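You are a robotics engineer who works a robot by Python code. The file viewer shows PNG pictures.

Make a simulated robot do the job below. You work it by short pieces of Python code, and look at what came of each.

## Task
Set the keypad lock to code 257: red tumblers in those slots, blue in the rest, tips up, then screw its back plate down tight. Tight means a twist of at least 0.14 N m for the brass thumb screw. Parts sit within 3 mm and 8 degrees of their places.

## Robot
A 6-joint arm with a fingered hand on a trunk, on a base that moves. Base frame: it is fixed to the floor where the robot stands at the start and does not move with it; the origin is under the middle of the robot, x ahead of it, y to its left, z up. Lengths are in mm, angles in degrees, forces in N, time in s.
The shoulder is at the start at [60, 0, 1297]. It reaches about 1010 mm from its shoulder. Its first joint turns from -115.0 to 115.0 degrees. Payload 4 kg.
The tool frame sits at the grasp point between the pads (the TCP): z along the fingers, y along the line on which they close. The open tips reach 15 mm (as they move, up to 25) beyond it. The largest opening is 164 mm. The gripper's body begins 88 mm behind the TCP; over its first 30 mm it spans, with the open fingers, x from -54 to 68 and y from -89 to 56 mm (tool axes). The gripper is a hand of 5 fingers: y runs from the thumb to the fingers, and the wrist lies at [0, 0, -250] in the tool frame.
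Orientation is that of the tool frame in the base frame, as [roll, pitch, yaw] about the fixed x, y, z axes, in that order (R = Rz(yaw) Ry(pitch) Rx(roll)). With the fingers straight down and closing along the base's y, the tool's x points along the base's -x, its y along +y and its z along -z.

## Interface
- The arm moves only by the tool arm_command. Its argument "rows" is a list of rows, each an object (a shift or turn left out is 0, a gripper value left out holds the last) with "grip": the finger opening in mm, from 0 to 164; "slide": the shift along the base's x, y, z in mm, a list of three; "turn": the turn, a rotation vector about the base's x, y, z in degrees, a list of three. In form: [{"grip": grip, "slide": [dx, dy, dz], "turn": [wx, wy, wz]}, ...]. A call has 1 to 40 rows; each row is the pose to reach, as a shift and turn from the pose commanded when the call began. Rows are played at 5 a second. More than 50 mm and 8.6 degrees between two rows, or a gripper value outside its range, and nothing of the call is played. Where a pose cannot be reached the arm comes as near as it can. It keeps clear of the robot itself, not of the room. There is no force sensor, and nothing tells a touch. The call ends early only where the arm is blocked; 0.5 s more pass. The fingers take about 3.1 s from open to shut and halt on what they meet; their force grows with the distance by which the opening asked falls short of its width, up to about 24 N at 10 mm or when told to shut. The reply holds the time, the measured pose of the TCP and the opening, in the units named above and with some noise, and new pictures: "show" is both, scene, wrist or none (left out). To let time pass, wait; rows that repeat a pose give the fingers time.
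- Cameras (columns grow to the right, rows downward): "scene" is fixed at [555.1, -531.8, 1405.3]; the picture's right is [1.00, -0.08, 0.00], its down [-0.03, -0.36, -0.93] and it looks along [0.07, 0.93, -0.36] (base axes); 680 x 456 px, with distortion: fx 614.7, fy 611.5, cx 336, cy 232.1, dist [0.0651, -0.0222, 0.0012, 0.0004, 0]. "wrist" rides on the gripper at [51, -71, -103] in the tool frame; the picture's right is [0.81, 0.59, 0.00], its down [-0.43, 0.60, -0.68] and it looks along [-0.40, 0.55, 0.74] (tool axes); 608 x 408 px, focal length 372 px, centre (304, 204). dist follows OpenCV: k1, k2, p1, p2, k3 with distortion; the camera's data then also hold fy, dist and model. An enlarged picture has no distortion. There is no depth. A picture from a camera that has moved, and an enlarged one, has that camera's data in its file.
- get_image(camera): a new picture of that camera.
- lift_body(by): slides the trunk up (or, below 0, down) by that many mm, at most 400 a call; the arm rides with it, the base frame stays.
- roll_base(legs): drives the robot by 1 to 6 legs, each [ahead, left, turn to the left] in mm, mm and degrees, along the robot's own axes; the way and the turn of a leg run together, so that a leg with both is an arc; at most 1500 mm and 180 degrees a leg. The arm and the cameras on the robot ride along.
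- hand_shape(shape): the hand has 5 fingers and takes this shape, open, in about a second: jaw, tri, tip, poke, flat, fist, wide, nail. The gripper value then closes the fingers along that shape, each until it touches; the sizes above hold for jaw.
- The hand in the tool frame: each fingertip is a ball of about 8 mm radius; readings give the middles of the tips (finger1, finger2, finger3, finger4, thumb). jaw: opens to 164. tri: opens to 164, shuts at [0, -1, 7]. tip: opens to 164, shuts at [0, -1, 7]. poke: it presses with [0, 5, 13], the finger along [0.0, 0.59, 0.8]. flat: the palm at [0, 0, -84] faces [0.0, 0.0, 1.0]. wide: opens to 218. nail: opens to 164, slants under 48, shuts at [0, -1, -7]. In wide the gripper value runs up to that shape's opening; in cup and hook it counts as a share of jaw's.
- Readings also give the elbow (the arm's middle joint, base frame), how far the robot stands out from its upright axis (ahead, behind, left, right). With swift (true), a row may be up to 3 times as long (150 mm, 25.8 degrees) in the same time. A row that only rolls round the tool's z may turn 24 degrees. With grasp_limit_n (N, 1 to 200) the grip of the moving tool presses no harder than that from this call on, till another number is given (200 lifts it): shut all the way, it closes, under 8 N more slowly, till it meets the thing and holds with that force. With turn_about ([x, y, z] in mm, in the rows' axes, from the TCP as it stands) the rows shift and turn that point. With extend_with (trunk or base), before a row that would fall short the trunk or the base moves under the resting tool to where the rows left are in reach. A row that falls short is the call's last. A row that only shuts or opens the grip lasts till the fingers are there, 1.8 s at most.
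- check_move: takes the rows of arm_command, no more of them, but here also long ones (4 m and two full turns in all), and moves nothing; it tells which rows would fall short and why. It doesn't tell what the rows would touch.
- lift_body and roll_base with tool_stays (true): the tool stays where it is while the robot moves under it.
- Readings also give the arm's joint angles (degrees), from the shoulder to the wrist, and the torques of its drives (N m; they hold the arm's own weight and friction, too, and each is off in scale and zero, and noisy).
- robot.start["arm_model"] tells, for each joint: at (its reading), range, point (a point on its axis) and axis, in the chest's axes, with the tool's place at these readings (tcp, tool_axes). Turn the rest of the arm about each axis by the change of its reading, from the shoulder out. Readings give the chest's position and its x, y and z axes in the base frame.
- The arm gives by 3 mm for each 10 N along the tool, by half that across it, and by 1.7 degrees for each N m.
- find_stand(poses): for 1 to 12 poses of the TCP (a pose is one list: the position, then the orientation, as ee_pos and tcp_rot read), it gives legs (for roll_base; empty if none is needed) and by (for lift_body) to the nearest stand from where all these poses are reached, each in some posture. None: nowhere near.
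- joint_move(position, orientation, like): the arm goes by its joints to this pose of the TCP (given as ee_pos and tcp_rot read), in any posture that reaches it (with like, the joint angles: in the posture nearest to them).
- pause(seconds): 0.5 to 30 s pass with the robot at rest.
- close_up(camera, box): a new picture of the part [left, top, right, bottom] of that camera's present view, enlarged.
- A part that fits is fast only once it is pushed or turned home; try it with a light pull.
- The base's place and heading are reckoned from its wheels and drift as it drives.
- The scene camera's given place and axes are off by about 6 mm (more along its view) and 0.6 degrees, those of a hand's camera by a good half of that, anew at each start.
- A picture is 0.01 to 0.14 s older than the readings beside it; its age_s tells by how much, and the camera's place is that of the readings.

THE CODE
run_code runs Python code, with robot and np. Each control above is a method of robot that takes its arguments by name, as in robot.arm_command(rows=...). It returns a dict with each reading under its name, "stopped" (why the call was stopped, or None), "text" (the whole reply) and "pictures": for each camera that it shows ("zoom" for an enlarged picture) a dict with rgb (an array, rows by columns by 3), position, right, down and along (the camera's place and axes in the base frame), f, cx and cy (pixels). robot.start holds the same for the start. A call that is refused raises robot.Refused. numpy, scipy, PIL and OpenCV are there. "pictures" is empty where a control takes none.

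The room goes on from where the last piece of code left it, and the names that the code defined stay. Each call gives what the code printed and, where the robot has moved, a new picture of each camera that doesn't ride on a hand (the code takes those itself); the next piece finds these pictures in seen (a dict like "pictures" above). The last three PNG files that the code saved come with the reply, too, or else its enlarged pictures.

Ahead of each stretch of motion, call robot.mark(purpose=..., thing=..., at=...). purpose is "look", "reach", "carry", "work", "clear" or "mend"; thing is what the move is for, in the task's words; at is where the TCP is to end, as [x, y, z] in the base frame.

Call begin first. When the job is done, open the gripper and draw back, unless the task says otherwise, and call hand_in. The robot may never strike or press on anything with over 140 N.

Request:
begin()

```text
The code runs in /workdir/runs/start0.
t: 0.0
ee_pos: [511.3, -84.9, 1268.9]
tcp_rot: [-180.0, 0.0, 180.0]
grip_width: 164.2
shape: jaw
fingertips: [[84.8, -27.3, 6.8], [53.1, 72.0, 6.9], [-52.8, 72.6, 7.3], [-84.8, -28.7, 6.9], [-0.6, -90.2, 7.4]]
joint angles: [10.6, 5.5, 0.0, 107.9, 0.0, 66.6, -100.6]
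joint torques: [0.28, -12.46, -0.15, -8.88, -0.07, 0.01, 0.03]
elbow: [131.2, -12.2, 1643.4]
trunk travel left (down, up): [-825.0, 165.0]
robot x, y, heading: [0.7, -2.6, -0.3]
stands out: [609.0, 308.0, 308.0, 308.0]
chest position: [0.9, 0.7, 1297.1]
chest axes: [[1.0, 0.0, -0.001], [0.0, 1.0, -0.0006], [0.001, 0.0006, 1.0]]
at 0 s; pictures: scene
```

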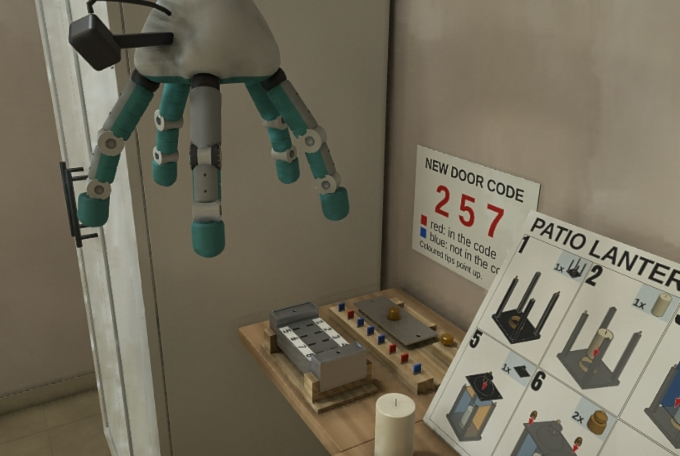

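```python
import json
from PIL import Image
s=robot.start
for k,v in s.items():
    if k!='pictures': print(k, v)
for k,v in s['pictures'].items():
    print(k,{a:b for a,b in v.items() if a!='rgb'})
z=robot.close_up(camera='scene',box=[250,280,470,428])
Image.fromarray(z['pictures']['zoom']['rgb']).save('a.png')
print({a:b for a,b in z['pictures']['zoom'].items() if a!='rgb'}, z['pictures']['zoom']['rgb'].shape)
z2=robot.close_up(camera='scene',box=[400,135,560,300])
Image.fromarray(z2['pictures']['zoom']['rgb']).save('b.png')
w=robot.get_image(camera='wrist')
Image.fromarray(w['pictures']['wrist']['rgb']).save('c.png')
print({a:b for a,b in w['pictures']['wrist'].items() if a!='rgb'})
```

```text
stopped None
text t: 0.0
ee_pos: [511.3, -84.9, 1268.9]
tcp_rot: [-180.0, 0.0, 180.0]
grip_width: 164.2
shape: jaw
fingertips: [[84.8, -27.3, 6.8], [53.1, 72.0, 6.9], [-52.8, 72.6, 7.3], [-84.8, -28.7, 6.9], [-0.6, -90.2, 7.4]]
joint angles: [10.6, 5.5, 0.0, 107.9, 0.0, 66.6, -100.6]
joint torques: [0.28, -12.46, -0.15, -8.88, -0.07, 0.01, 0.03]
elbow: [131.2, -12.2, 1643.4]
trunk travel left (down, up): [-825.0, 165.0]
robot x, y, heading: [0.7, -2.6, -0.3]
stands out: [609.0, 308.0, 308.0, 308.0]
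chest position: [0.9, 0.7, 1297.1]
chest axes: [[1.0, 0.0, -0.001], [0.0, 1.0, -0.0006], [0.001, 0.0006, 1.0]]
t 0.0
ee_pos [511.3, -84.9, 1268.9]
tcp_rot [-180.0, 0.0, 180.0]
grip_width 164.2
shape jaw
fingertips [[84.8, -27.3, 6.8], [53.1, 72.0, 6.9], [-52.8, 72.6, 7.3], [-84.8, -28.7, 6.9], [-0.6, -90.2, 7.4]]
joint angles [10.6, 5.5, 0.0, 107.9, 0.0, 66.6, -100.6]
joint torques [0.28, -12.46, -0.15, -8.88, -0.07, 0.01, 0.03]
elbow [131.2, -12.2, 1643.4]
trunk travel left (down, up) [-825.0, 165.0]
robot x, y, heading [0.7, -2.6, -0.3]
stands out [609.0, 308.0, 308.0, 308.0]
chest position [0.9, 0.7, 1297.1]
chest axes [[1.0, 0.0, -0.001], [0.0, 1.0, -0.0006], [0.001, 0.0006, 1.0]]
arm_model {'at': [10.65, 5.47, 0.0, 107.9, 0.0, 66.63, -100.64], 'range': [[-112.0, 112.0], [-18.0, 155.0], [0.0, 0.0], [2.0, 147.0], [-164.0, 164.0], [-81.0, 81.0], [-172.0, 172.0]], 'point': [[58.8, -0.7, -99.6], [58.7, -0.8, 0.4], [68.5, -2.7, 105.7], [129.5, -14.4, 347.9], [261.4, -39.2, 332.5], [509.5, -85.7, 223.7], [509.6, -85.7, 153.7]], 'axis': [[0.001, 0.0006, -1.0], [0.1848, 0.9828, 0.0008], [0.0, 0.0, 0.0], [0.1848, 0.9828, 0.0008], [0.9026, -0.1694, -0.3958], [0.1848, 0.9828, 0.0007], [0.001, 0.0005, -1.0]], 'slides': [False, False, False, False, False, False, False], 'tcp': [509.8, -85.6, -26.3], 'tool_axes': [[-1.0, 0.0001, -0.001], [0.0001, 1.0, 0.0005], [0.001, 0.0005, -1.0]]}
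scene {'position': array([ 555.1, -531.8, 1405.3]), 'right': array([ 0.9968, -0.0799,  0.    ]), 'down': array([-0.0289, -0.3606, -0.9323]), 'along': array([ 0.0745,  0.9293, -0.3617]), 'f': 614.7, 'cx': 336.0, 'cy': 232.1, 'fy': 611.5, 'dist': array([ 0.0651, -0.0222,  0.0012,  0.0004,  0.    ]), 'model': 'radial', 'age_s': 0.025}
wrist {'position': array([ 460.3, -154.7, 1373.3]), 'right': array([-0.8093,  0.5874,  0.0013]), 'down': array([0.4332, 0.5954, 0.6766]), 'along': array([ 0.3967,  0.5481, -0.7364]), 'f': 371.9, 'cx': 304.0, 'cy': 204.0, 'age_s': 0.019}
{'position': array([ 555.1, -531.8, 1405.3]), 'right': array([ 0.9968, -0.0799,  0.    ]), 'down': array([-0.0289, -0.3606, -0.9323]), 'along': array([ 0.0745,  0.9293, -0.3617]), 'f': 1898.5, 'cx': 266.4, 'cy': -148.1, 'age_s': 0.025} (455, 680, 3)
{'position': array([ 460.3, -154.7, 1373.3]), 'right': array([-0.8093,  0.5874,  0.0013]), 'down': array([0.4332, 0.5954, 0.6766]), 'along': array([ 0.3967,  0.5481, -0.7364]), 'f': 371.9, 'cx': 304.0, 'cy': 204.0, 'age_s': 0.019}
at 0 s; pictures: a.png, b.png, c.png
```

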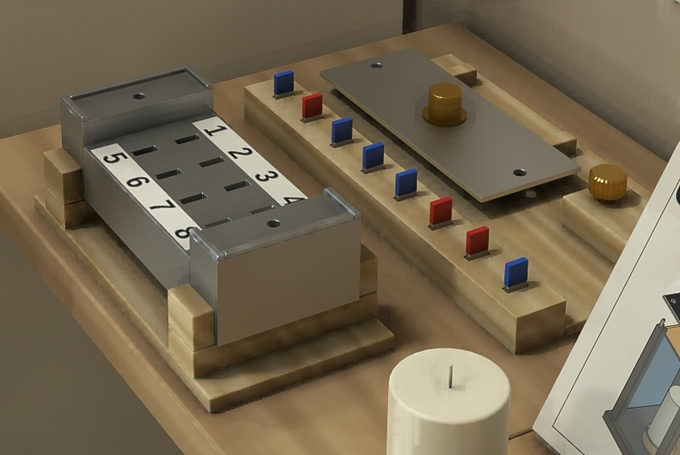

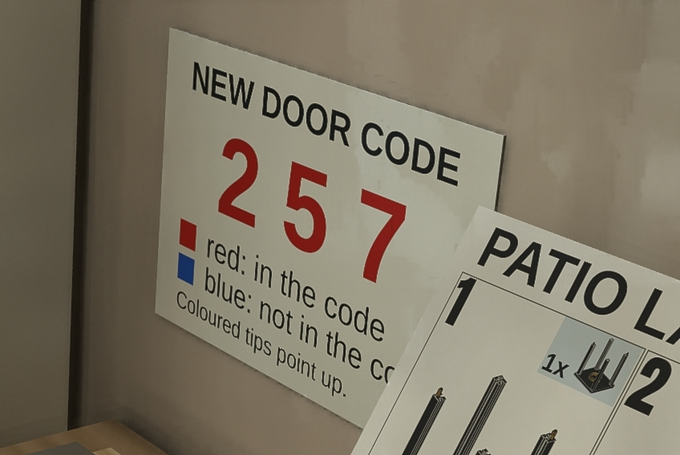

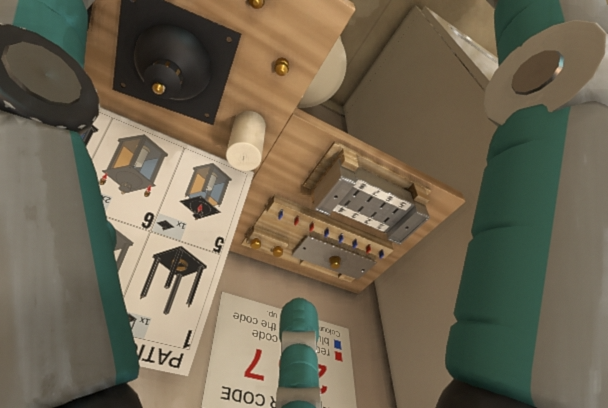

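```python
def zoom(cam,box,name=None):
    z=robot.close_up(camera=cam,box=box)['pictures']['zoom']
    if name: Image.fromarray(z['rgb']).save(name)
    return z
S1=zoom('scene',[262,295,382,415],'a.png')
W1=zoom('wrist',[295,135,445,255],'b.png')
W2=zoom('wrist',[235,185,395,295],'c.png')
for z in (S1,W1,W2): print(z['rgb'].shape,{a:b for a,b in z.items() if a!='rgb'})
```

```text
(455, 680, 3) {'position': array([ 555.1, -531.8, 1405.3]), 'right': array([ 0.9968, -0.0799,  0.    ]), 'down': array([-0.0289, -0.3606, -0.9323]), 'along': array([ 0.0745,  0.9293, -0.3617]), 'f': 2342.2, 'cx': 393.1, 'cy': -240.5, 'age_s': 0.025}
(408, 608, 3) {'position': array([ 460.3, -154.7, 1373.3]), 'right': array([-0.8093,  0.5874,  0.0013]), 'down': array([0.4332, 0.5954, 0.6766]), 'along': array([ 0.3967,  0.5481, -0.7364]), 'f': 1264.3, 'cx': 79.6, 'cy': 234.6, 'age_s': 0.019}
(408, 608, 3) {'position': array([ 460.3, -154.7, 1373.3]), 'right': array([-0.8093,  0.5874,  0.0013]), 'down': array([0.4332, 0.5954, 0.6766]), 'along': array([ 0.3967,  0.5481, -0.7364]), 'f': 1379.2, 'cx': 263.2, 'cy': 70.5, 'age_s': 0.019}
at 0 s; pictures: a.png, b.png, c.png
```

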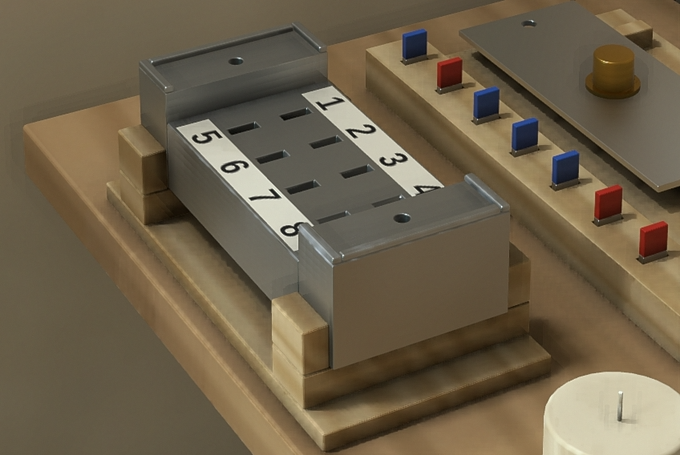

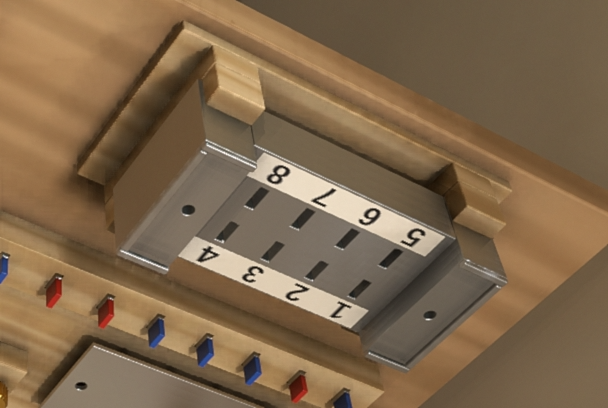

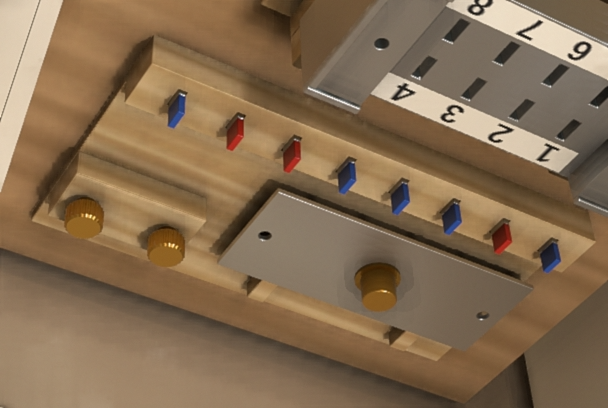

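```python
def ray(p,u,v):
    d=np.array(p['along'])+np.array(p['right'])*(u-p['cx'])/p['f']+np.array(p['down'])*(v-p['cy'])/p['f']
    return np.array(p['position'],float), d/np.linalg.norm(d)
def tri(*obs):
    A=np.zeros((3,3));b=np.zeros(3);R=[]
    for p,u,v in obs:
        o,d=ray(p,u,v);M=np.eye(3)-np.outer(d,d);A+=M;b+=M@o;R.append((o,M))
    x=np.linalg.solve(A,b)
    return x,[float(np.linalg.norm(M@(x-o))) for o,M in R]
def onz(p,u,v,z):
    o,d=ray(p,u,v);return o+d*(z-o[2])/d[2]
def proj(p,X):
    d=np.array(X,float)-p['position'];a=d@p['along']
    return np.array([p['cx']+p['f']*(d@p['right'])/a,p['cy']+p['f']*(d@p['down'])/a])
np.set_printoptions(precision=1,suppress=True)
S0=z['pictures']['zoom']
print('hole far',tri((S1,235.5,61),(W1,429.5,315)))
print('hole near',tri((S1,402,218),(W1,188,210)))
for n,a,b in [('5',(243,128),(391,259)),('6',(272,157),(346,239)),('7',(302,187),(302,218)),('1',(295,114),(359,289)),('2',(326,142),(315,271)),('3',(356,172),(271,251))]:
    print(n,tri((S1,*a),(W1,*b)))
print('plate holes',tri((S0,376,65),(W2,482.5,316)),tri((S0,520,172),(W2,264.5,236)))
print('knob top',tri((S0,445,91),(W2,379,297)))
print('screw top',tri((S0,608,173),(W2,166,251)))
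for a,b in [((284,73),(551,263)),((312,96),(502,244)),((342,120),(452,224)),((373,145),(400,205)),((406,171),(347,185)),((441,199),(291,162)),((477,228),(235,141)),((516,260),(176,118))]:
    print(tri((S0,*a),(W2,*b)))
S2=zoom('scene',[325,290,438,366],'a.png')
S3=zoom('scene',[365,320,478,396],'b.png')
S4=zoom('scene',[265,298,378,374],'c.png')
```

```text
Traceback (most recent call last):
  File "code3", line 16, in <module>
    S0=z['pictures']['zoom']
       ~^^^^^^^^^^^^
KeyError: 'pictures'
at 0 s; pictures: none, as the robot has not moved
```

```python
S0=zoom('scene',[250,280,470,428])
print('hole far',tri((S1,235.5,61),(W1,429.5,315)))
print('hole near',tri((S1,402,218),(W1,188,210)))
for n,a,b in [('5',(243,128),(391,259)),('6',(272,157),(346,239)),('7',(302,187),(302,218)),('1',(295,114),(359,289)),('2',(326,142),(315,271)),('3',(356,172),(271,251))]:
    print(n,tri((S1,*a),(W1,*b)))
print('plate holes',tri((S0,376,65),(W2,482.5,316)),tri((S0,520,172),(W2,264.5,236)))
print('knob top',tri((S0,445,91),(W2,379,297)))
print('screw top',tri((S0,608,173),(W2,166,251)))
for a,b in [((284,73),(551,263)),((312,96),(502,244)),((342,120),(452,224)),((373,145),(400,205)),((406,171),(347,185)),((441,199),(291,162)),((477,228),(235,141)),((516,260),(176,118))]:
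    print(tri((S0,*a),(W2,*b)))
S2=zoom('scene',[325,290,438,366],'a.png')
S3=zoom('scene',[365,320,478,396],'b.png')
S4=zoom('scene',[265,298,378,374],'c.png')
```

```text
hole far (array([565.3, 260.8, 981.6]), [8.712325853962335, 8.712325853962382])
hole near (array([618.7, 146.2, 981.5]), [8.19458577315457, 8.1945857731546])
5 (array([567.3, 233.1, 968.2]), [8.640337498820584, 8.64033749882031])
6 (array([577.3, 209.8, 969.2]), [8.638252845882763, 8.63825284588266])
7 (array([587. , 188.2, 969.2]), [8.333402323022318, 8.333402323022435])
1 (array([586.8, 239.3, 970. ]), [8.72639660023575, 8.726396600235784])
2 (array([597.2, 217.7, 970.2]), [8.689200301802044, 8.689200301801877])
3 (array([606.7, 195.6, 970.4]), [8.650228880770904, 8.650228880770745])
plate holes (array([689.7, 352.8, 946.6]), [9.290522743822356, 9.290522743822134]) (array([743.5, 243. , 944.4]), [8.852507736680767, 8.852507736680884])
knob top (array([715.7, 296.4, 959.7]), [8.335957347425342, 8.335957347425838])
screw top (array([775.7, 210.2, 961. ]), [7.791657198967499, 7.7916571989674495])
(array([638.6, 324.8, 957.7]), [8.464792040164589, 8.464792040164717])
(array([650.2, 299.4, 957.7]), [8.471530782431529, 8.47153078243167])
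(array([662.1, 274.8, 957.2]), [8.220905510589663, 8.220905510589619])
(array([674. , 249.8, 957.4]), [8.38604379936271, 8.386043799363119])
(array([686. , 225.3, 957.2]), [8.303885103118775, 8.303885103118702])
(array([697.6, 199.1, 957.5]), [7.936778183694394, 7.936778183694338])
(array([709.5, 174.6, 957.3]), [7.995047597616951, 7.995047597616859])
(array([721.6, 149.6, 956.7]), [7.975671748415764, 7.975671748415907])
at 0 s; pictures: a.png, b.png, c.png
```

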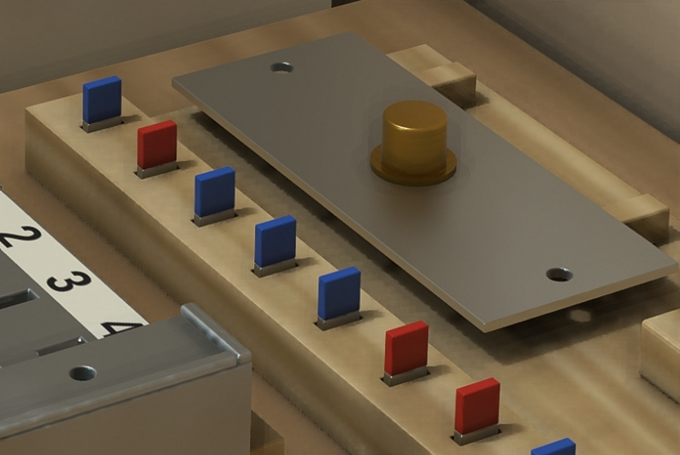

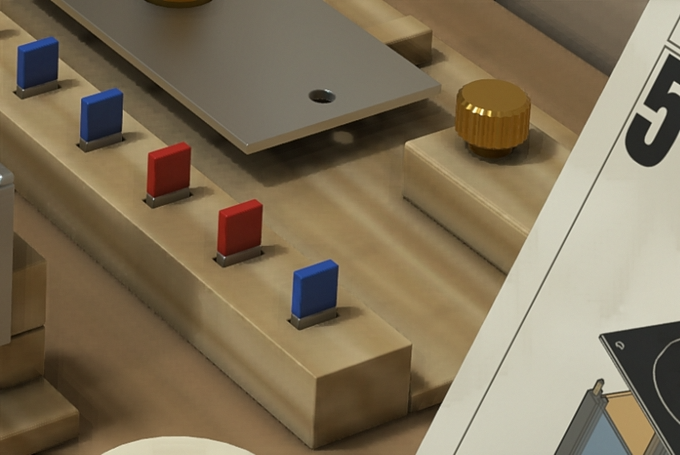

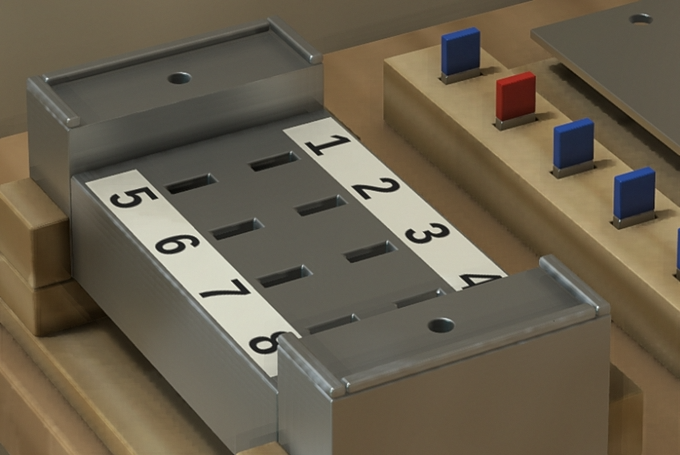

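```python
import cv2
Sfull=zoom('scene',[0,0,680,456],'a.png')
Wfull=robot.get_image(camera='wrist')['pictures']['wrist']
print({a:b for a,b in Sfull.items() if a!='rgb'})
def undist(p,u,v):
    K=np.array([[p['f'],0,p['cx']],[0,p['fy'],p['cy']],[0,0,1]])
    n=cv2.undistortPoints(np.array([[[u,v]]],float),K,np.array(p['dist']))[0,0]
    return p['cx']+p['f']*n[0],p['cy']+p['f']*n[1]
SC=robot.start['pictures']['scene']
def ts(a,b): return tri((SC,*undist(SC,*a)),(Wfull,*b))
print('poster top-left',ts((531,211),(189,375)))
print('poster bot-left',ts((424,421),(253,177)))
print('candle top',ts((395,404),(244,156)))
print('shelf corner near-left',ts((238,328),(466,199)))
print('shelf corner far',ts((392,288),(358,293)))
print('sign TL',ts((417,145),(364,408)), 'sign BL',ts((411,248),(349,327)),'sign BR?')
for b in [(355,8),(297,108),(256,243),(278,251),(230,250)]:
    print(b,onz(Wfull,*b,925),onz(Wfull,*b,961))
P=[[640,325,965,180,0,-155],[722,150,965,180,0,-155],[790,180,960,180,0,-155],[567,233,975,180,0,-155],[618,146,995,180,0,-155]]
print(robot.find_stand(poses=P)['text'])
```

```text
{'position': array([ 555.1, -531.8, 1405.3]), 'right': array([ 1. , -0.1,  0. ]), 'down': array([-0. , -0.4, -0.9]), 'along': array([ 0.1,  0.9, -0.4]), 'f': 615.9, 'cx': 336.3, 'cy': 232.0, 'age_s': 0.025}
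poster top-left (array([ 839.2,  132.3, 1174.2]), [7.770972583958899, 7.770972583958758])
poster bot-left (array([719.9,  80.7, 924.1]), [11.527683589803674, 11.527683589803667])
candle top (array([667.3,  13. , 998. ]), [7.019791595214561, 7.0197915952147465])
shelf corner near-left (array([476.6, 326.8, 917.6]), [7.903871057324268, 7.903871057324327])
shelf corner far (array([734. , 411.2, 942.5]), [12.293972297657808, 12.293972297657781])
sign TL (array([ 752. ,  399.3, 1175.1]), [11.0058977065589, 11.005897706559113]) sign BL (array([ 758.8,  401.8, 1016.5]), [7.558445274954531, 7.558445274954411]) sign BR?
(355, 8) [483.9 -25.5 925. ] [482.  -35.9 961. ]
(297, 108) [608.   33.9 925. ] [596.1  18.8 961. ]
(256, 243) [828.4 205.4 925. ] [798.9 176.5 961. ]
(278, 251) [810.2 246.3 925. ] [782.1 214.1 961. ]
(230, 250) [880.  191.9 925. ] [846.3 164.1 961. ]
legs: [[150.0, 0.0, 0.0]]
by: 0.0
at 0 s; pictures: scene, a.png
```

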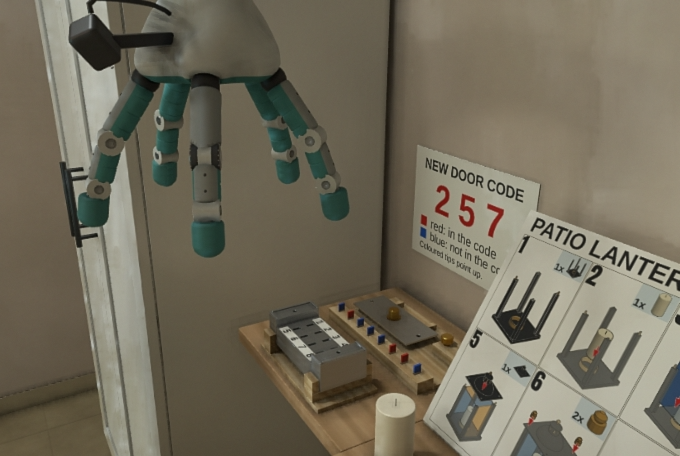

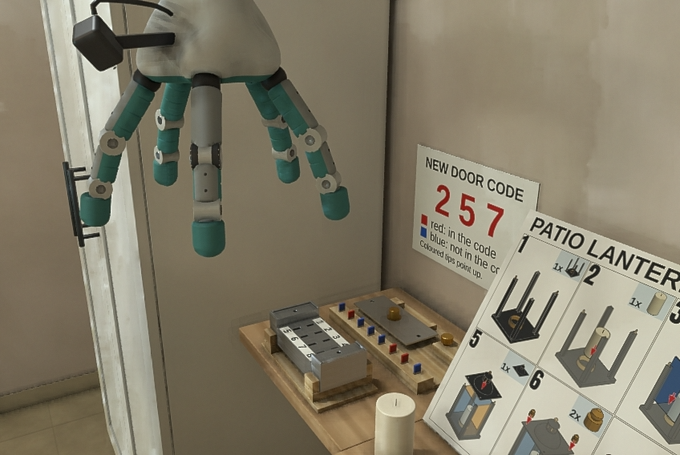

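```python
from scipy.spatial.transform import Rotation as Rot
from PIL import ImageDraw
def Rm(rpy): return Rot.from_euler('xyz',rpy,degrees=True).as_matrix()
st=robot.start
tips=np.array(st['fingertips'])@Rm(st['tcp_rot']).T+np.array(st['ee_pos'])
def draw(p,pts,name,r=None):
    im=Image.fromarray(p['rgb']).copy();d=ImageDraw.Draw(im)
    for X in pts:
        u,v=proj(p,X);rr=3 if r is None else r*p['f']/((np.array(X)-p['position'])@p['along'])
        d.ellipse([u-rr,v-rr,u+rr,v+rr],outline=(255,0,255));d.point([u,v],fill=(255,255,0))
    im.save(name)
F1=zoom('scene',[60,130,260,270]);draw(F1,tips,'a.png',8)
F2=zoom('scene',[180,130,380,270]);draw(F2,tips,'b.png',8)
draw(Wfull,tips,'c.png',8)
print(tips)
```

```text
[[ 426.5 -112.2 1262.1]
 [ 458.2  -12.9 1262. ]
 [ 564.1  -12.3 1261.6]
 [ 596.1 -113.6 1262. ]
 [ 511.9 -175.1 1261.5]]
at 0 s; pictures: a.png, b.png, c.png
```

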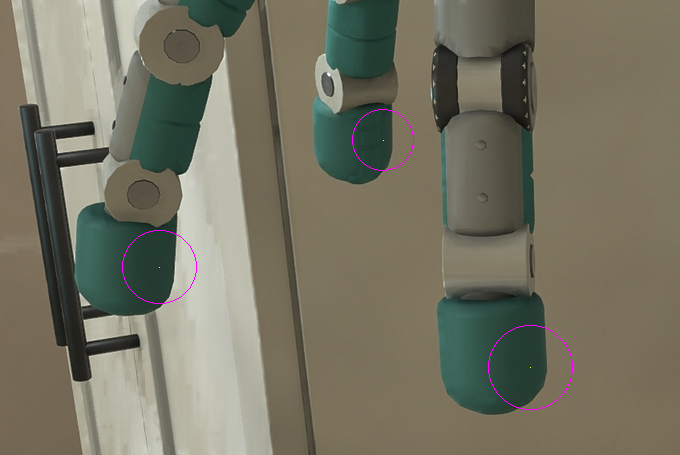

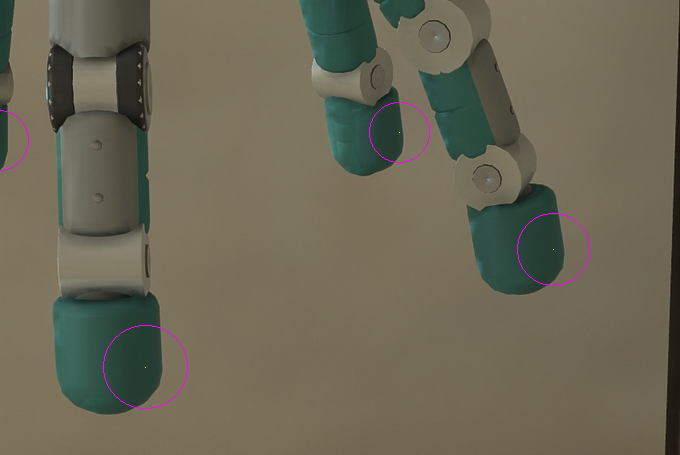

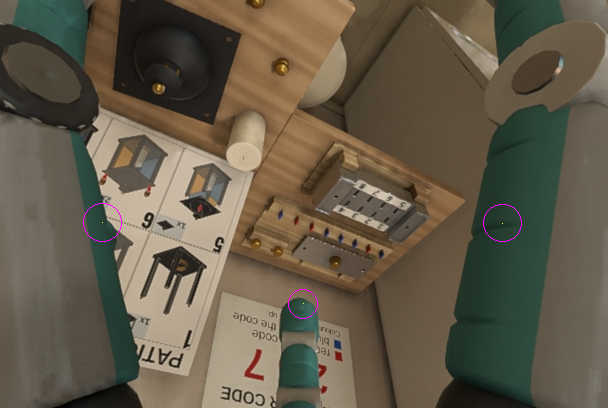

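```python
robot.mark(purpose='reach',thing='tumblers in the rack',at=[660,275,965])
r=robot.roll_base(legs=[[90,0,0]])
print(r['text'])
r=robot.hand_shape(shape='tip')
print(r['text'])
views=[]
def snap():
    w=robot.get_image(camera='wrist')
    return w
w=snap();print(w['text']);Image.fromarray(w['pictures']['wrist']['rgb']).save('a.png')
```

```text
t: 1.6
ee_pos: [606.3, -85.0, 1269.2]
tcp_rot: [-179.9, -0.1, 179.9]
grip_width: 164.2
shape: jaw
fingertips: [[84.8, -27.3, 6.8], [53.1, 72.0, 6.9], [-52.8, 72.6, 7.3], [-84.8, -28.7, 6.9], [-0.6, -90.2, 7.4]]
joint angles: [10.6, 5.6, 0.0, 107.8, -0.1, 66.7, -100.6]
joint torques: [0.3, -13.22, -0.1, -8.77, -0.12, 0.07, 0.03]
elbow: [225.1, -13.1, 1640.9]
trunk travel left (down, up): [-825.0, 165.0]
robot x, y, heading: [93.1, 1.7, -0.1]
stands out: [610.0, 317.0, 308.0, 308.0]
chest position: [94.5, 0.9, 1296.5]
chest axes: [[1.0, -0.002, -0.0016], [0.002, 1.0, -0.0006], [0.0016, 0.0006, 1.0]]
t: 2.5
ee_pos: [605.3, -84.5, 1271.0]
tcp_rot: [-179.9, 0.0, 179.9]
grip_width: 164.2
shape: tip
fingertips: [[110.5, -36.1, -9.0], [53.1, 72.0, 6.9], [-52.8, 72.6, 7.3], [-110.7, -35.8, -9.7], [-0.6, -90.2, 7.4]]
joint angles: [10.6, 5.5, 0.0, 107.8, -0.1, 66.7, -100.6]
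joint torques: [0.2, -12.46, -0.04, -8.6, -0.11, -0.01, 0.04]
elbow: [225.1, -13.1, 1640.9]
trunk travel left (down, up): [-825.0, 165.0]
robot x, y, heading: [93.1, 1.8, -0.1]
stands out: [637.0, 317.0, 308.0, 308.0]
chest position: [93.7, 0.7, 1297.5]
chest axes: [[1.0, -0.002, -0.001], [0.002, 1.0, -0.0006], [0.001, 0.0006, 1.0]]
taken
at 3 s; pictures: scene, a.png
```

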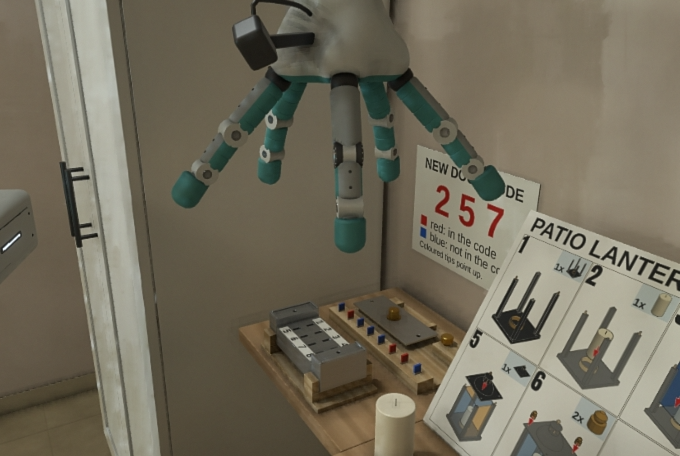

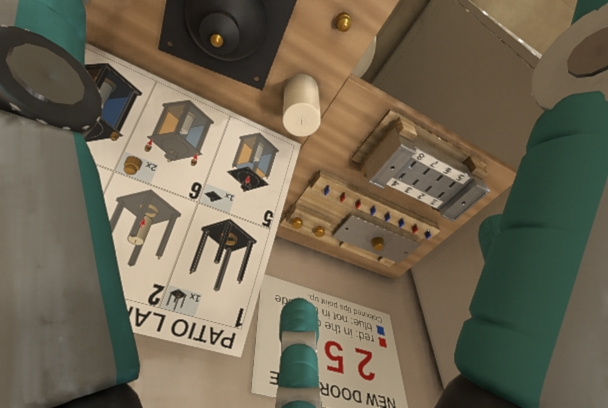

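```python
r1=r
A0=w['pictures']['wrist']
A1=zoom('wrist',[345,110,497,230],'a.png')
A2=zoom('wrist',[275,165,445,279],'b.png')
A3=zoom('wrist',[230,240,480,408],'c.png')
print(w.keys())
for p in (A0,A1,A2,A3): print(p['position'],p['f'],p['cx'],p['cy'])
np.set_printoptions(precision=4,suppress=True);print(A0['right'],A1['right'],A0['along'],A1['along']);np.set_printoptions(precision=2,suppress=True)
```

```text
dict_keys(['stopped', 'text', 'taken', 'pictures'])
[ 553.4 -155.1 1372.8] 371.9 304.0 204.0
[ 553.4 -155.1 1372.8] 1264.3 -93.8 319.6
[ 553.4 -155.1 1372.8] 1329.9 103.7 139.6
[ 553.4 -155.1 1372.8] 903.1 180.1 -87.4
[-0.8075  0.5899  0.0008] [-0.8075  0.5899  0.0008] [ 0.3985  0.5466 -0.7365] [ 0.3985  0.5466 -0.7365]
at 3 s; pictures: a.png, b.png, c.png
```

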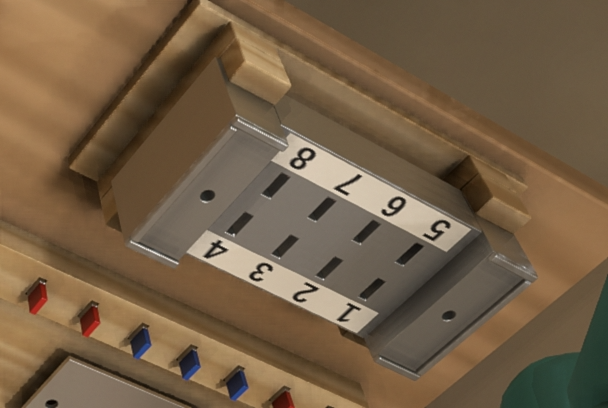

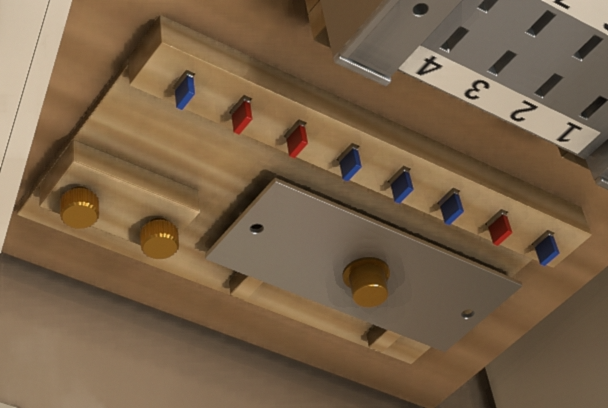

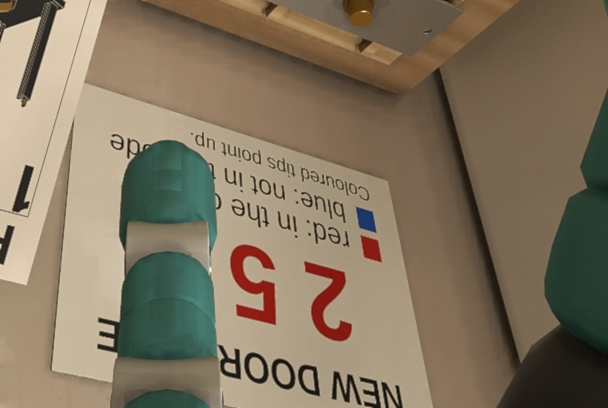

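```python
from scipy.optimize import least_squares
OBS=[]  # (viewid, pic, name, u, v, sigma_px)
def add(vid,p,d,s=1.0):
    for n,(u,v) in d.items(): OBS.append((vid,p,n,u,v,s))
add('S',S1,{'hf':(235.5,61),'hn':(402,218),'s5':(243,128),'s6':(272,157),'s7':(302,187),'s1':(295,114),'s2':(326,142),'s3':(356,172)})
add('S',S0,{'pf':(376,65),'pn':(520,172),'knob':(445,91),'scA':(608,173)})
add('S',S2,{'t0':(102,80),'t1':(157,124),'t2':(215,171),'t3':(276,220),'t4':(339,272),'t5':(407,326),'t6':(478,383)},2)
add('S',S3,{'t7':(316,265)},2)
add('w0',W1,{'hf':(429.5,315),'hn':(188,210),'s5':(391,259),'s6':(346,239),'s7':(302,218),'s8':(257,198),'s1':(359,289),'s2':(315,271),'s3':(271,251),'s4':(227,232)})
add('w0',W2,{'pf':(482.5,316),'pn':(264.5,236),'knob':(379,297),'scA':(166,251),'scB':(83,222)})
add('w1',A1,{'hf':(448.5,315.5),'hn':(207.5,196),'s5':(409,254),'s6':(366,232),'s7':(321,209),'s8':(275,186),'s1':(372,290),'s2':(329,268),'s3':(285,246),'s4':(239,224)})
add('w1',A2,{'pf':(467.5,315),'pn':(256.5,228.5),'knob':(370,292),'scA':(159,243),'scB':(79,213),'t0':(548,259),'t1':(501,238),'t2':(453,218),'t3':(402,195),'t4':(351,173),'t5':(297,150),'t6':(242,126),'t7':(184,103)},1.5)
Sg=zoom('scene',[400,135,560,300])
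add('S',Sg,{'sgBL':(156,313),'sgTR':(503,135),'postTL':(479,206)},2)
add('w1',A3,{'sgBL':(388,180),'sgTR':(52,370),'postTL':(26,285),'shelfC':(400,95)},2)
add('w0',Wfull,{'sgBL':(349,327),'postTL':(189,375),'shelfC':(358,293),'shelfN':(466,199),'candle':(244,156)},1.5)
add('w1',A0,{'candle':(301,122),'shelfN':(516,174)},1.5)
add('S',Sfull,{'candle':(395,404),'shelfN':(238,328),'shelfC':(392,288)},1.5)
# finger tips in scene at start (known points)
KNOWN=[('S',F1,tips[4],492,366,4),('S',F1,tips[0],126,269,5),('S',F1,tips[1],353,148,5),('S',F2,tips[2],366,141,5),('S',F2,tips[3],519,252,5)]
def corr(p,c6):
    # correction in the camera's own axes: 3 shifts (mm), 3 turns (deg)
    B=np.array([p['right'],p['down'],p['along']]).T
    U,_,Vt=np.linalg.svd(B);B=U@Vt
    B2=B@Rot.from_rotvec(np.radians(c6[3:])).as_matrix()
    q=dict(p);q['position']=np.array(p['position'])+B@c6[:3];q['right'],q['down'],q['along']=B2.T
    return q
CAL={'S':np.zeros(6),'W':np.zeros(6)};PTS={};VC={}
def BA(verbose=True,extra=None):
    names=sorted({o[2] for o in OBS if len({q[0] for q in OBS if q[2]==o[2]})>1})
    vids=sorted({o[0] for o in OBS if o[0]!='S'})
    X0=[PTS.get(n,None) if n in PTS else tri(*[(o[1],o[3],o[4]) for o in OBS if o[2]==n])[0] for n in names]
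    x0=np.r_[CAL['S'],CAL['W'],np.zeros(6*len(vids)),np.ravel(X0)]
    ob=[o for o in OBS if o[2] in names]
    def f(x,ret=False):
        cs,cw=x[:6],x[6:12];vc={v:x[12+6*i:18+6*i] for i,v in enumerate(vids)}
        P=dict(zip(names,x[12+6*len(vids):].reshape(-1,3)))
        res=[cs/np.array([4,4,8,.45,.45,.45]),cw/np.array([2.5,2.5,4,.3,.3,.3])]
        for v in vids: res.append(vc[v]/(np.array([4,4,3,.25,.25,.25]) if v=='w0' else np.array([.5,.5,.5,.08,.08,.08])))
        cache={};rr=[]
        for vid,p,n,u,v,s in ob:
            if id(p) not in cache: cache[id(p)]=corr(p,cs if vid=='S' else cw+vc[vid])
            rr.append((proj(cache[id(p)],P[n])-[u,v])/s)
        for vid,p,X,u,v,s in KNOWN: res.append((proj(corr(p,cs if vid=='S' else cw+vc[vid]),X)-[u,v])/s)
        if extra: res.append(extra(P))
        if ret: return P,vc,rr
        return np.concatenate(res+rr)
    sol=least_squares(f,x0,loss='soft_l1',f_scale=2)
    P,vc,rr=f(sol.x,True);PTS.update(P);VC.update(vc);CAL['S']=sol.x[:6];CAL['W']=sol.x[6:12]
    if verbose:
        print('cost',sol.cost,CAL,vc)
        for o,e in zip(ob,rr):
            if np.linalg.norm(e)>2.5: print('  big',o[0],o[2],e*o[5])
        for n in names: print(n,P[n],'n,t: %.1f %.1f'%(P[n]@[.906,.423,0],P[n]@[-.423,.906,0]))
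BA()
```

```text
cost 24.77255553566978 {'S': array([ 3.36,  0.95, -5.3 ,  0.25,  0.68, -0.22]), 'W': array([ 2.86, -5.02,  1.66,  0.13,  0.34,  0.03])} {'w0': array([-1.  ,  0.65, -0.51, -0.1 , -0.31, -0.06]), 'w1': array([ 0.12, -0.15,  0.04,  0.02,  0.05,  0.01])}
  big w1 shelfN [3.78 0.41]
  big S shelfC [ 4.22 -1.27]
candle [677.34  20.8  986.72] n,t: 622.5 -267.7
hf [572.75 277.41 968.29] n,t: 636.3 9.1
hn [626.98 157.55 969.48] n,t: 634.7 -122.5
knob [730.72 320.29 941.5 ] n,t: 797.5 -18.9
pf [704.78 381.98 926.3 ] n,t: 800.1 48.0
pn [758.86 262.89 926.84] n,t: 798.7 -82.8
postTL [ 858.35  147.28 1166.69] n,t: 840.0 -229.6
s1 [594.98 255.79 956.11] n,t: 647.3 -19.9
s2 [605.29 232.49 956.91] n,t: 646.7 -45.4
s3 [615.09 209.81 957.13] n,t: 646.0 -70.1
s4 [625.47 188.46 956.73] n,t: 646.4 -93.8
s5 [574.57 246.66 955.95] n,t: 624.9 -19.6
s6 [584.72 223.27 956.79] n,t: 624.2 -45.1
s7 [594.69 200.75 957.01] n,t: 623.7 -69.7
s8 [605.46 181.1  954.36] n,t: 625.2 -92.0
scA [792.03 228.04 944.51] n,t: 814.0 -128.4
scB [809.22 188.51 945.12] n,t: 812.9 -171.5
sgBL [783.78 446.15 992.94] n,t: 898.8 72.7
sgTR [ 890.36  204.11 1181.55] n,t: 893.0 -191.7
shelfC [760.53 457.43 914.3 ] n,t: 882.5 92.7
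shelfN [483.68 334.94 908.86] n,t: 579.9 98.9
t0 [650.67 349.38 940.74] n,t: 737.3 41.3
t1 [662.49 321.72 941.61] n,t: 736.3 11.2
t2 [674.92 297.34 940.49] n,t: 737.3 -16.1
t3 [686.66 268.64 941.85] n,t: 735.7 -47.1
t4 [698.73 243.37 941.19] n,t: 736.0 -75.1
t5 [710.91 216.67 941.54] n,t: 735.7 -104.4
t6 [722.95 190.37 941.62] n,t: 735.5 -133.3
t7 [735.43 164.6  941.49] n,t: 735.9 -162.0
at 3 s; pictures: 025_zoom.png
```

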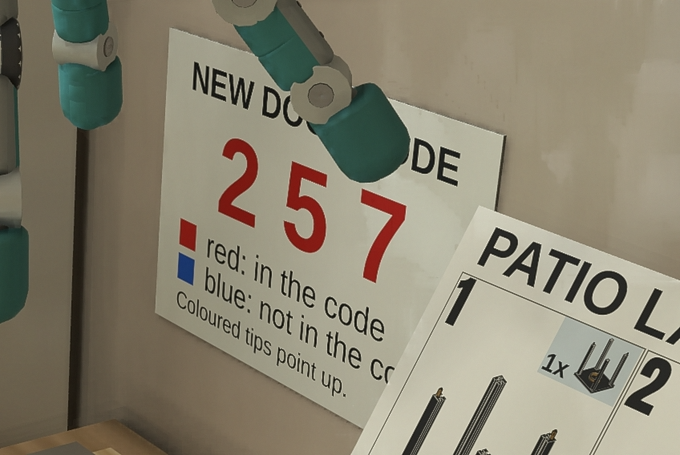

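```python
CMD={'p':np.array([605.5,-84.8,1270.0]),'R':Rm([180,0,179.9]),'g':164.0}
LOG=[]
def down(yaw): return Rm([180,0,yaw])
def mkrows(wps,vmax=30,wmax=7,ease=True):
    # wps: list of (pos,R or None,grip or None[,vmax]); returns rows relative to CMD
    p0,R0,g0=CMD['p'],CMD['R'],CMD['g'];rows=[];p,R,g=p0,R0,g0
    for wp in wps:
        p1=p if wp[0] is None else np.array(wp[0],float);R1=R if wp[1] is None else wp[1];g1=g if wp[2] is None else wp[2]
        v=wp[3] if len(wp)>3 else vmax
        rv=Rot.from_matrix(R1@R.T).as_rotvec()
        n=max(1,int(np.ceil(max(np.linalg.norm(p1-p)/v,np.degrees(np.linalg.norm(rv))/wmax)-1e-6)))
        for i in range(1,n+1):
            s=i/n
            Ri=Rot.from_rotvec(rv*s).as_matrix()@R
            rows.append({'grip':float(g+(g1-g)*s),'slide':[float(a) for a in p+(p1-p)*s-p0],'turn':[float(a) for a in np.degrees(Rot.from_matrix(Ri@R0.T).as_rotvec())]})
        p,R,g=p1,R1,g1
    return rows,(p,R,g)
def go(*wps,vmax=30,wmax=7,quiet=False,**kw):
    global last
    rows,(p,R,g)=mkrows(wps,vmax,wmax)
    r=robot.arm_command(rows=rows,**kw)
    CMD.update(p=p,R=R,g=g);last=r;LOG.append((p.copy(),R.copy(),r))
    e=np.array(r['ee_pos'])-p;er=np.degrees(Rot.from_matrix(Rm(r['tcp_rot'])@R.T).as_rotvec())
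    if r['stopped']: print('STOPPED',r['stopped'],r['text'])
    if not quiet: print('t',r['t'],'pos',r['ee_pos'],'err',e,'rot err',er,'grip',r['grip_width'])
    return r
robot.mark(purpose='reach',thing='tumblers in the rack',at=[660,275,965])
r=go(([640,130,1110],down(200),60))
print(r['text'])
B0=snap()['pictures']['wrist'];Image.fromarray(B0['rgb']).save('a.png')
```

```text
t 5.7 pos [636.5, 129.2, 1108.9] err [-3.5 -0.8 -1.1] rot err [-0.09 -0.03 -0.3 ] grip 58.2
t: 5.7
ee_pos: [636.5, 129.2, 1108.9]
tcp_rot: [-179.9, 0.0, -160.3]
grip_width: 58.2
shape: tip
fingertips: [[110.3, -36.3, -8.2], [22.7, 30.9, 6.9], [-22.4, 30.5, 7.5], [-110.0, -35.9, -8.7], [-0.2, -38.4, 7.0]]
joint angles: [-15.0, 23.3, 0.0, 109.3, 0.0, 47.3, -94.9]
joint torques: [0.52, -16.69, -0.17, -7.07, -0.06, -0.02, 0.01]
elbow: [322.1, 44.8, 1605.7]
joints allow a turn about the tool's z of: [260.0, -70.0]
trunk travel left (down, up): [-825.0, 165.0]
robot x, y, heading: [93.1, 1.8, -0.1]
stands out: [672.0, 317.0, 308.0, 308.0]
chest position: [94.0, 1.9, 1296.3]
chest axes: [[1.0, -0.002, -0.0013], [0.002, 1.0, -0.0013], [0.0014, 0.0013, 1.0]]
at 6 s; pictures: scene, a.png
```

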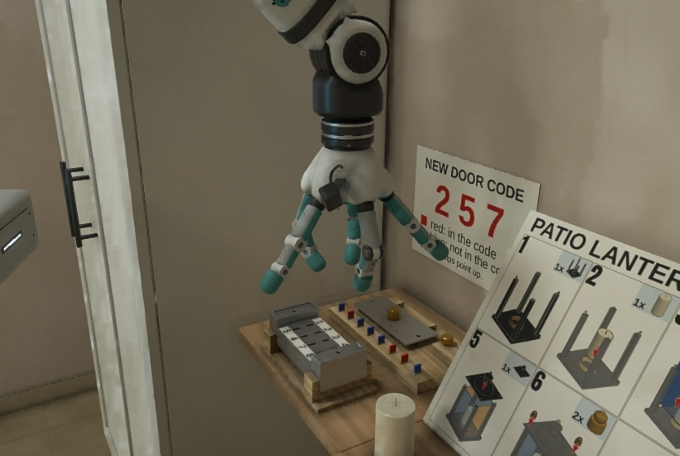

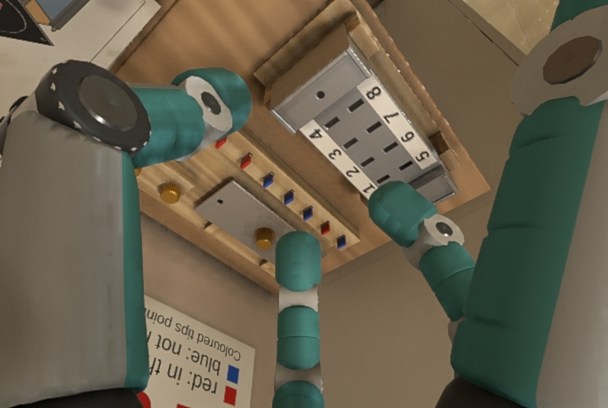

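```python
B1=zoom('wrist',[280,60,460,200],'a.png')
B2=zoom('wrist',[140,120,360,268],'b.png')
SB=zoom('scene',[250,140,470,310],'c.png')
r2=r
for p in (B0,B1,B2): print(p['position'],p['f'],p['cx'],p['cy'])
for n in ['hn','s1','s2','s3','s4','s5','s6','s7','s8']: print(n,proj(corr(B1,CAL['W']),PTS[n]))
for n in ['pn','knob','scA','t0','t1','t2','t3','t4','t5']: print(n,proj(corr(B2,CAL['W']),PTS[n]))
```

```text
[ 612.3   46.7 1214.1] 371.9 304.0 204.0
[ 612.3   46.7 1214.1] 1083.7 111.7 419.7
[ 612.3   46.7 1214.1] 1025.1 452.9 231.6
hn [165.39  85.03]
s1 [348.72 338.03]
s2 [301.88 285.5 ]
s3 [252.72 228.26]
s4 [197.78 169.46]
s5 [415.43 298.07]
s6 [370.76 241.67]
s7 [322.55 181.18]
s8 [267.4  120.52]
pn [220.91 217.36]
knob [343.53 333.3 ]
scA [ 79.16 198.51]
t0 [560.61 341.4 ]
t1 [514.97 302.11]
t2 [466.   262.09]
t3 [411.6 214.7]
t4 [354.54 166.57]
t5 [290.37 112.9 ]
at 6 s; pictures: a.png, b.png, c.png
```

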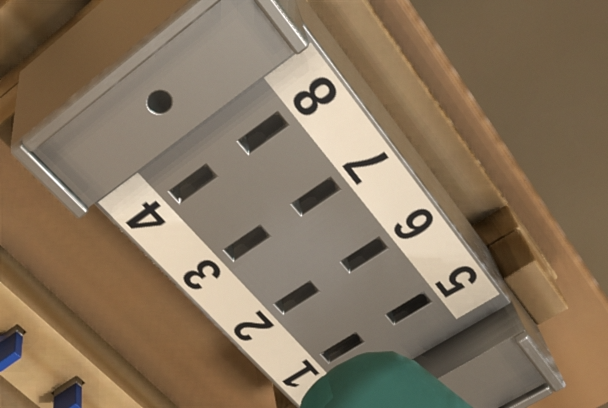

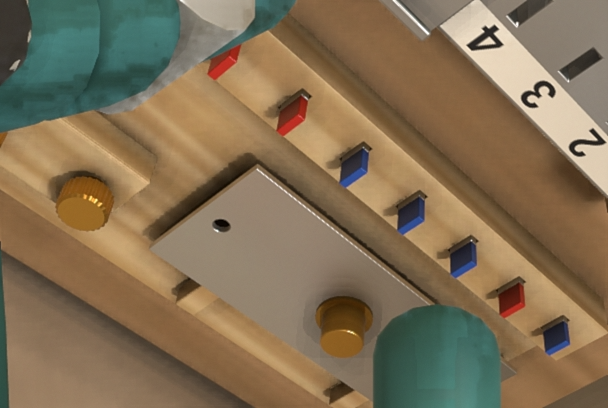

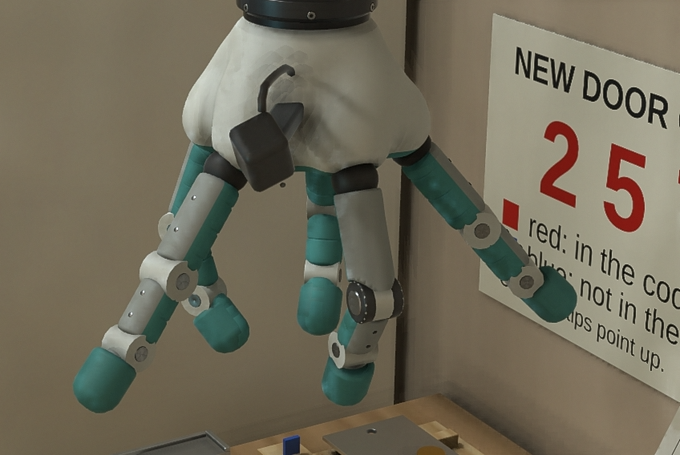

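```python
import time
add('w2',B1,{'hn':(159.5,102),'s1':(342.5,347.5),'s2':(296.5,297.5),'s3':(246,243),'s4':(193,183),'s5':(408.5,308.5),'s6':(364,255),'s7':(315.5,196),'s8':(263,133)})
add('w2',B2,{'pn':(221.5,225.5),'knob':(341,337),'scA':(83,209),'t0':(556,347),'t1':(511,309),'t2':(463,269),'t3':(411,224),'t4':(353,177),'t5':(291,127)},1.5)
add('w2',B0,{'shelfN':(490,191),'sgBL':(255,348)},1.5)
tips2=np.array(r2['fingertips'])@Rm(r2['tcp_rot']).T+np.array(r2['ee_pos'])
BA()
for i in range(5):
    time.sleep(0.05);q=snap();p=q['pictures']['wrist'];print(q['taken'],p['position'],p['along']*100,p['age_s'])
draw(corr(SB,CAL['S']),tips2,'a.png',8);draw(corr(B0,CAL['W']),tips2,'b.png',8)
```

```text
cost 33.1135907540543 {'S': array([ 3.91,  1.38, -7.09,  0.27,  0.64, -0.12]), 'W': array([ 5.37, -4.48,  4.73, -0.03,  0.42,  0.03])} {'w0': array([-0.85,  0.93, -0.41, -0.06, -0.19, -0.06]), 'w1': array([ 0.2 ,  0.03,  0.11, -0.01,  0.06,  0.02]), 'w2': array([-0.03, -0.18, -0.03,  0.01, -0.01, -0.01])}
  big w1 shelfN [4.42 2.19]
  big S shelfC [ 4.33 -1.34]
candle [679.02  28.64 980.07] n,t: 627.3 -261.3
hf [572.65 289.27 961.84] n,t: 641.2 19.8
hn [627.85 167.31 962.96] n,t: 639.6 -114.0
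knob [733.3  333.36 934.1 ] n,t: 805.4 -8.2
pf [707.2  397.66 917.96] n,t: 808.9 61.1
pn [762.2  276.02 918.53] n,t: 807.3 -72.3
postTL [ 863.65  157.66 1162.5 ] n,t: 849.2 -222.5
s1 [595.14 266.87 949.72] n,t: 652.1 -10.0
s2 [605.65 243.81 950.14] n,t: 651.8 -35.3
s3 [615.95 221.47 949.72] n,t: 651.7 -59.9
s4 [626.05 198.33 950.61] n,t: 651.1 -85.1
s5 [574.4  257.47 949.69] n,t: 629.3 -9.7
s6 [584.79 234.46 950.01] n,t: 629.0 -34.9
s7 [595.02 211.65 950.09] n,t: 628.6 -59.9
s8 [605.35 189.51 949.81] n,t: 628.6 -84.4
scA [796.3  241.21 935.95] n,t: 823.5 -118.3
scB [813.82 200.59 936.62] n,t: 822.2 -162.5
sgBL [788.03 463.62 985.57] n,t: 910.1 86.7
sgTR [ 896.47  215.86 1177.65] n,t: 903.5 -183.6
shelfC [764.49 476.16 905.  ] n,t: 894.0 108.0
shelfN [481.26 359.98 894.47] n,t: 588.3 122.6
t0 [652.01 363.34 933.29] n,t: 744.4 53.4
t1 [664.08 335.54 933.96] n,t: 743.6 23.1
t2 [676.56 310.18 933.08] n,t: 744.2 -5.2
t3 [688.61 282.34 933.56] n,t: 743.3 -35.5
t4 [701.02 256.14 933.19] n,t: 743.5 -64.5
t5 [713.76 230.38 932.56] n,t: 744.1 -93.2
t6 [725.52 201.71 933.85] n,t: 742.6 -124.1
t7 [738.21 175.45 933.7 ] n,t: 743.0 -153.3
 [ 612.3   46.7 1214.1] [ 18.89  64.92 -73.68] 0.026
 [ 612.3   46.7 1214.1] [ 18.89  64.92 -73.68] 0.026
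 [ 612.3   46.7 1214.1] [ 18.89  64.92 -73.68] 0.026
 [ 612.3   46.7 1214.1] [ 18.89  64.92 -73.68] 0.026
 [ 612.3   46.7 1214.1] [ 18.89  64.92 -73.68] 0.026
at 6 s; pictures: a.png, b.png
```

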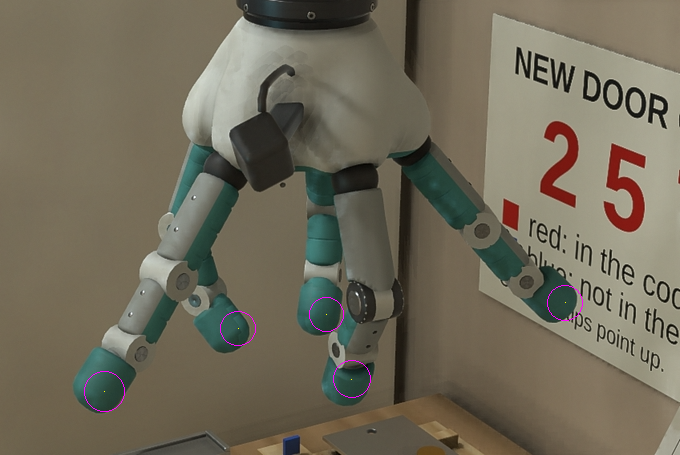

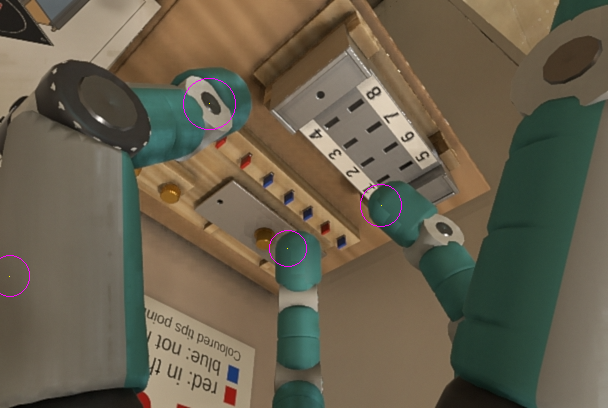

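```python
def onplane(p,u,v,X0,nrm):
    o,d=ray(p,u,v);return o+d*((np.array(X0)-o)@nrm)/(d@nrm)
R2=Rm(r2['tcp_rot']);P2=np.array(r2['ee_pos'])
H1=zoom('scene',[335,190,405,300],'a.png')
H2=zoom('scene',[255,190,365,300],'b.png')
H3=zoom('wrist',[170,50,460,300],'c.png')
draw(corr(H1,CAL['S']),tips2,'a.png',8);draw(corr(H2,CAL['S']),tips2,'b.png',8);draw(H3,tips2,'c.png',8)
```

```text
at 6 s; pictures: a.png, b.png, c.png
```

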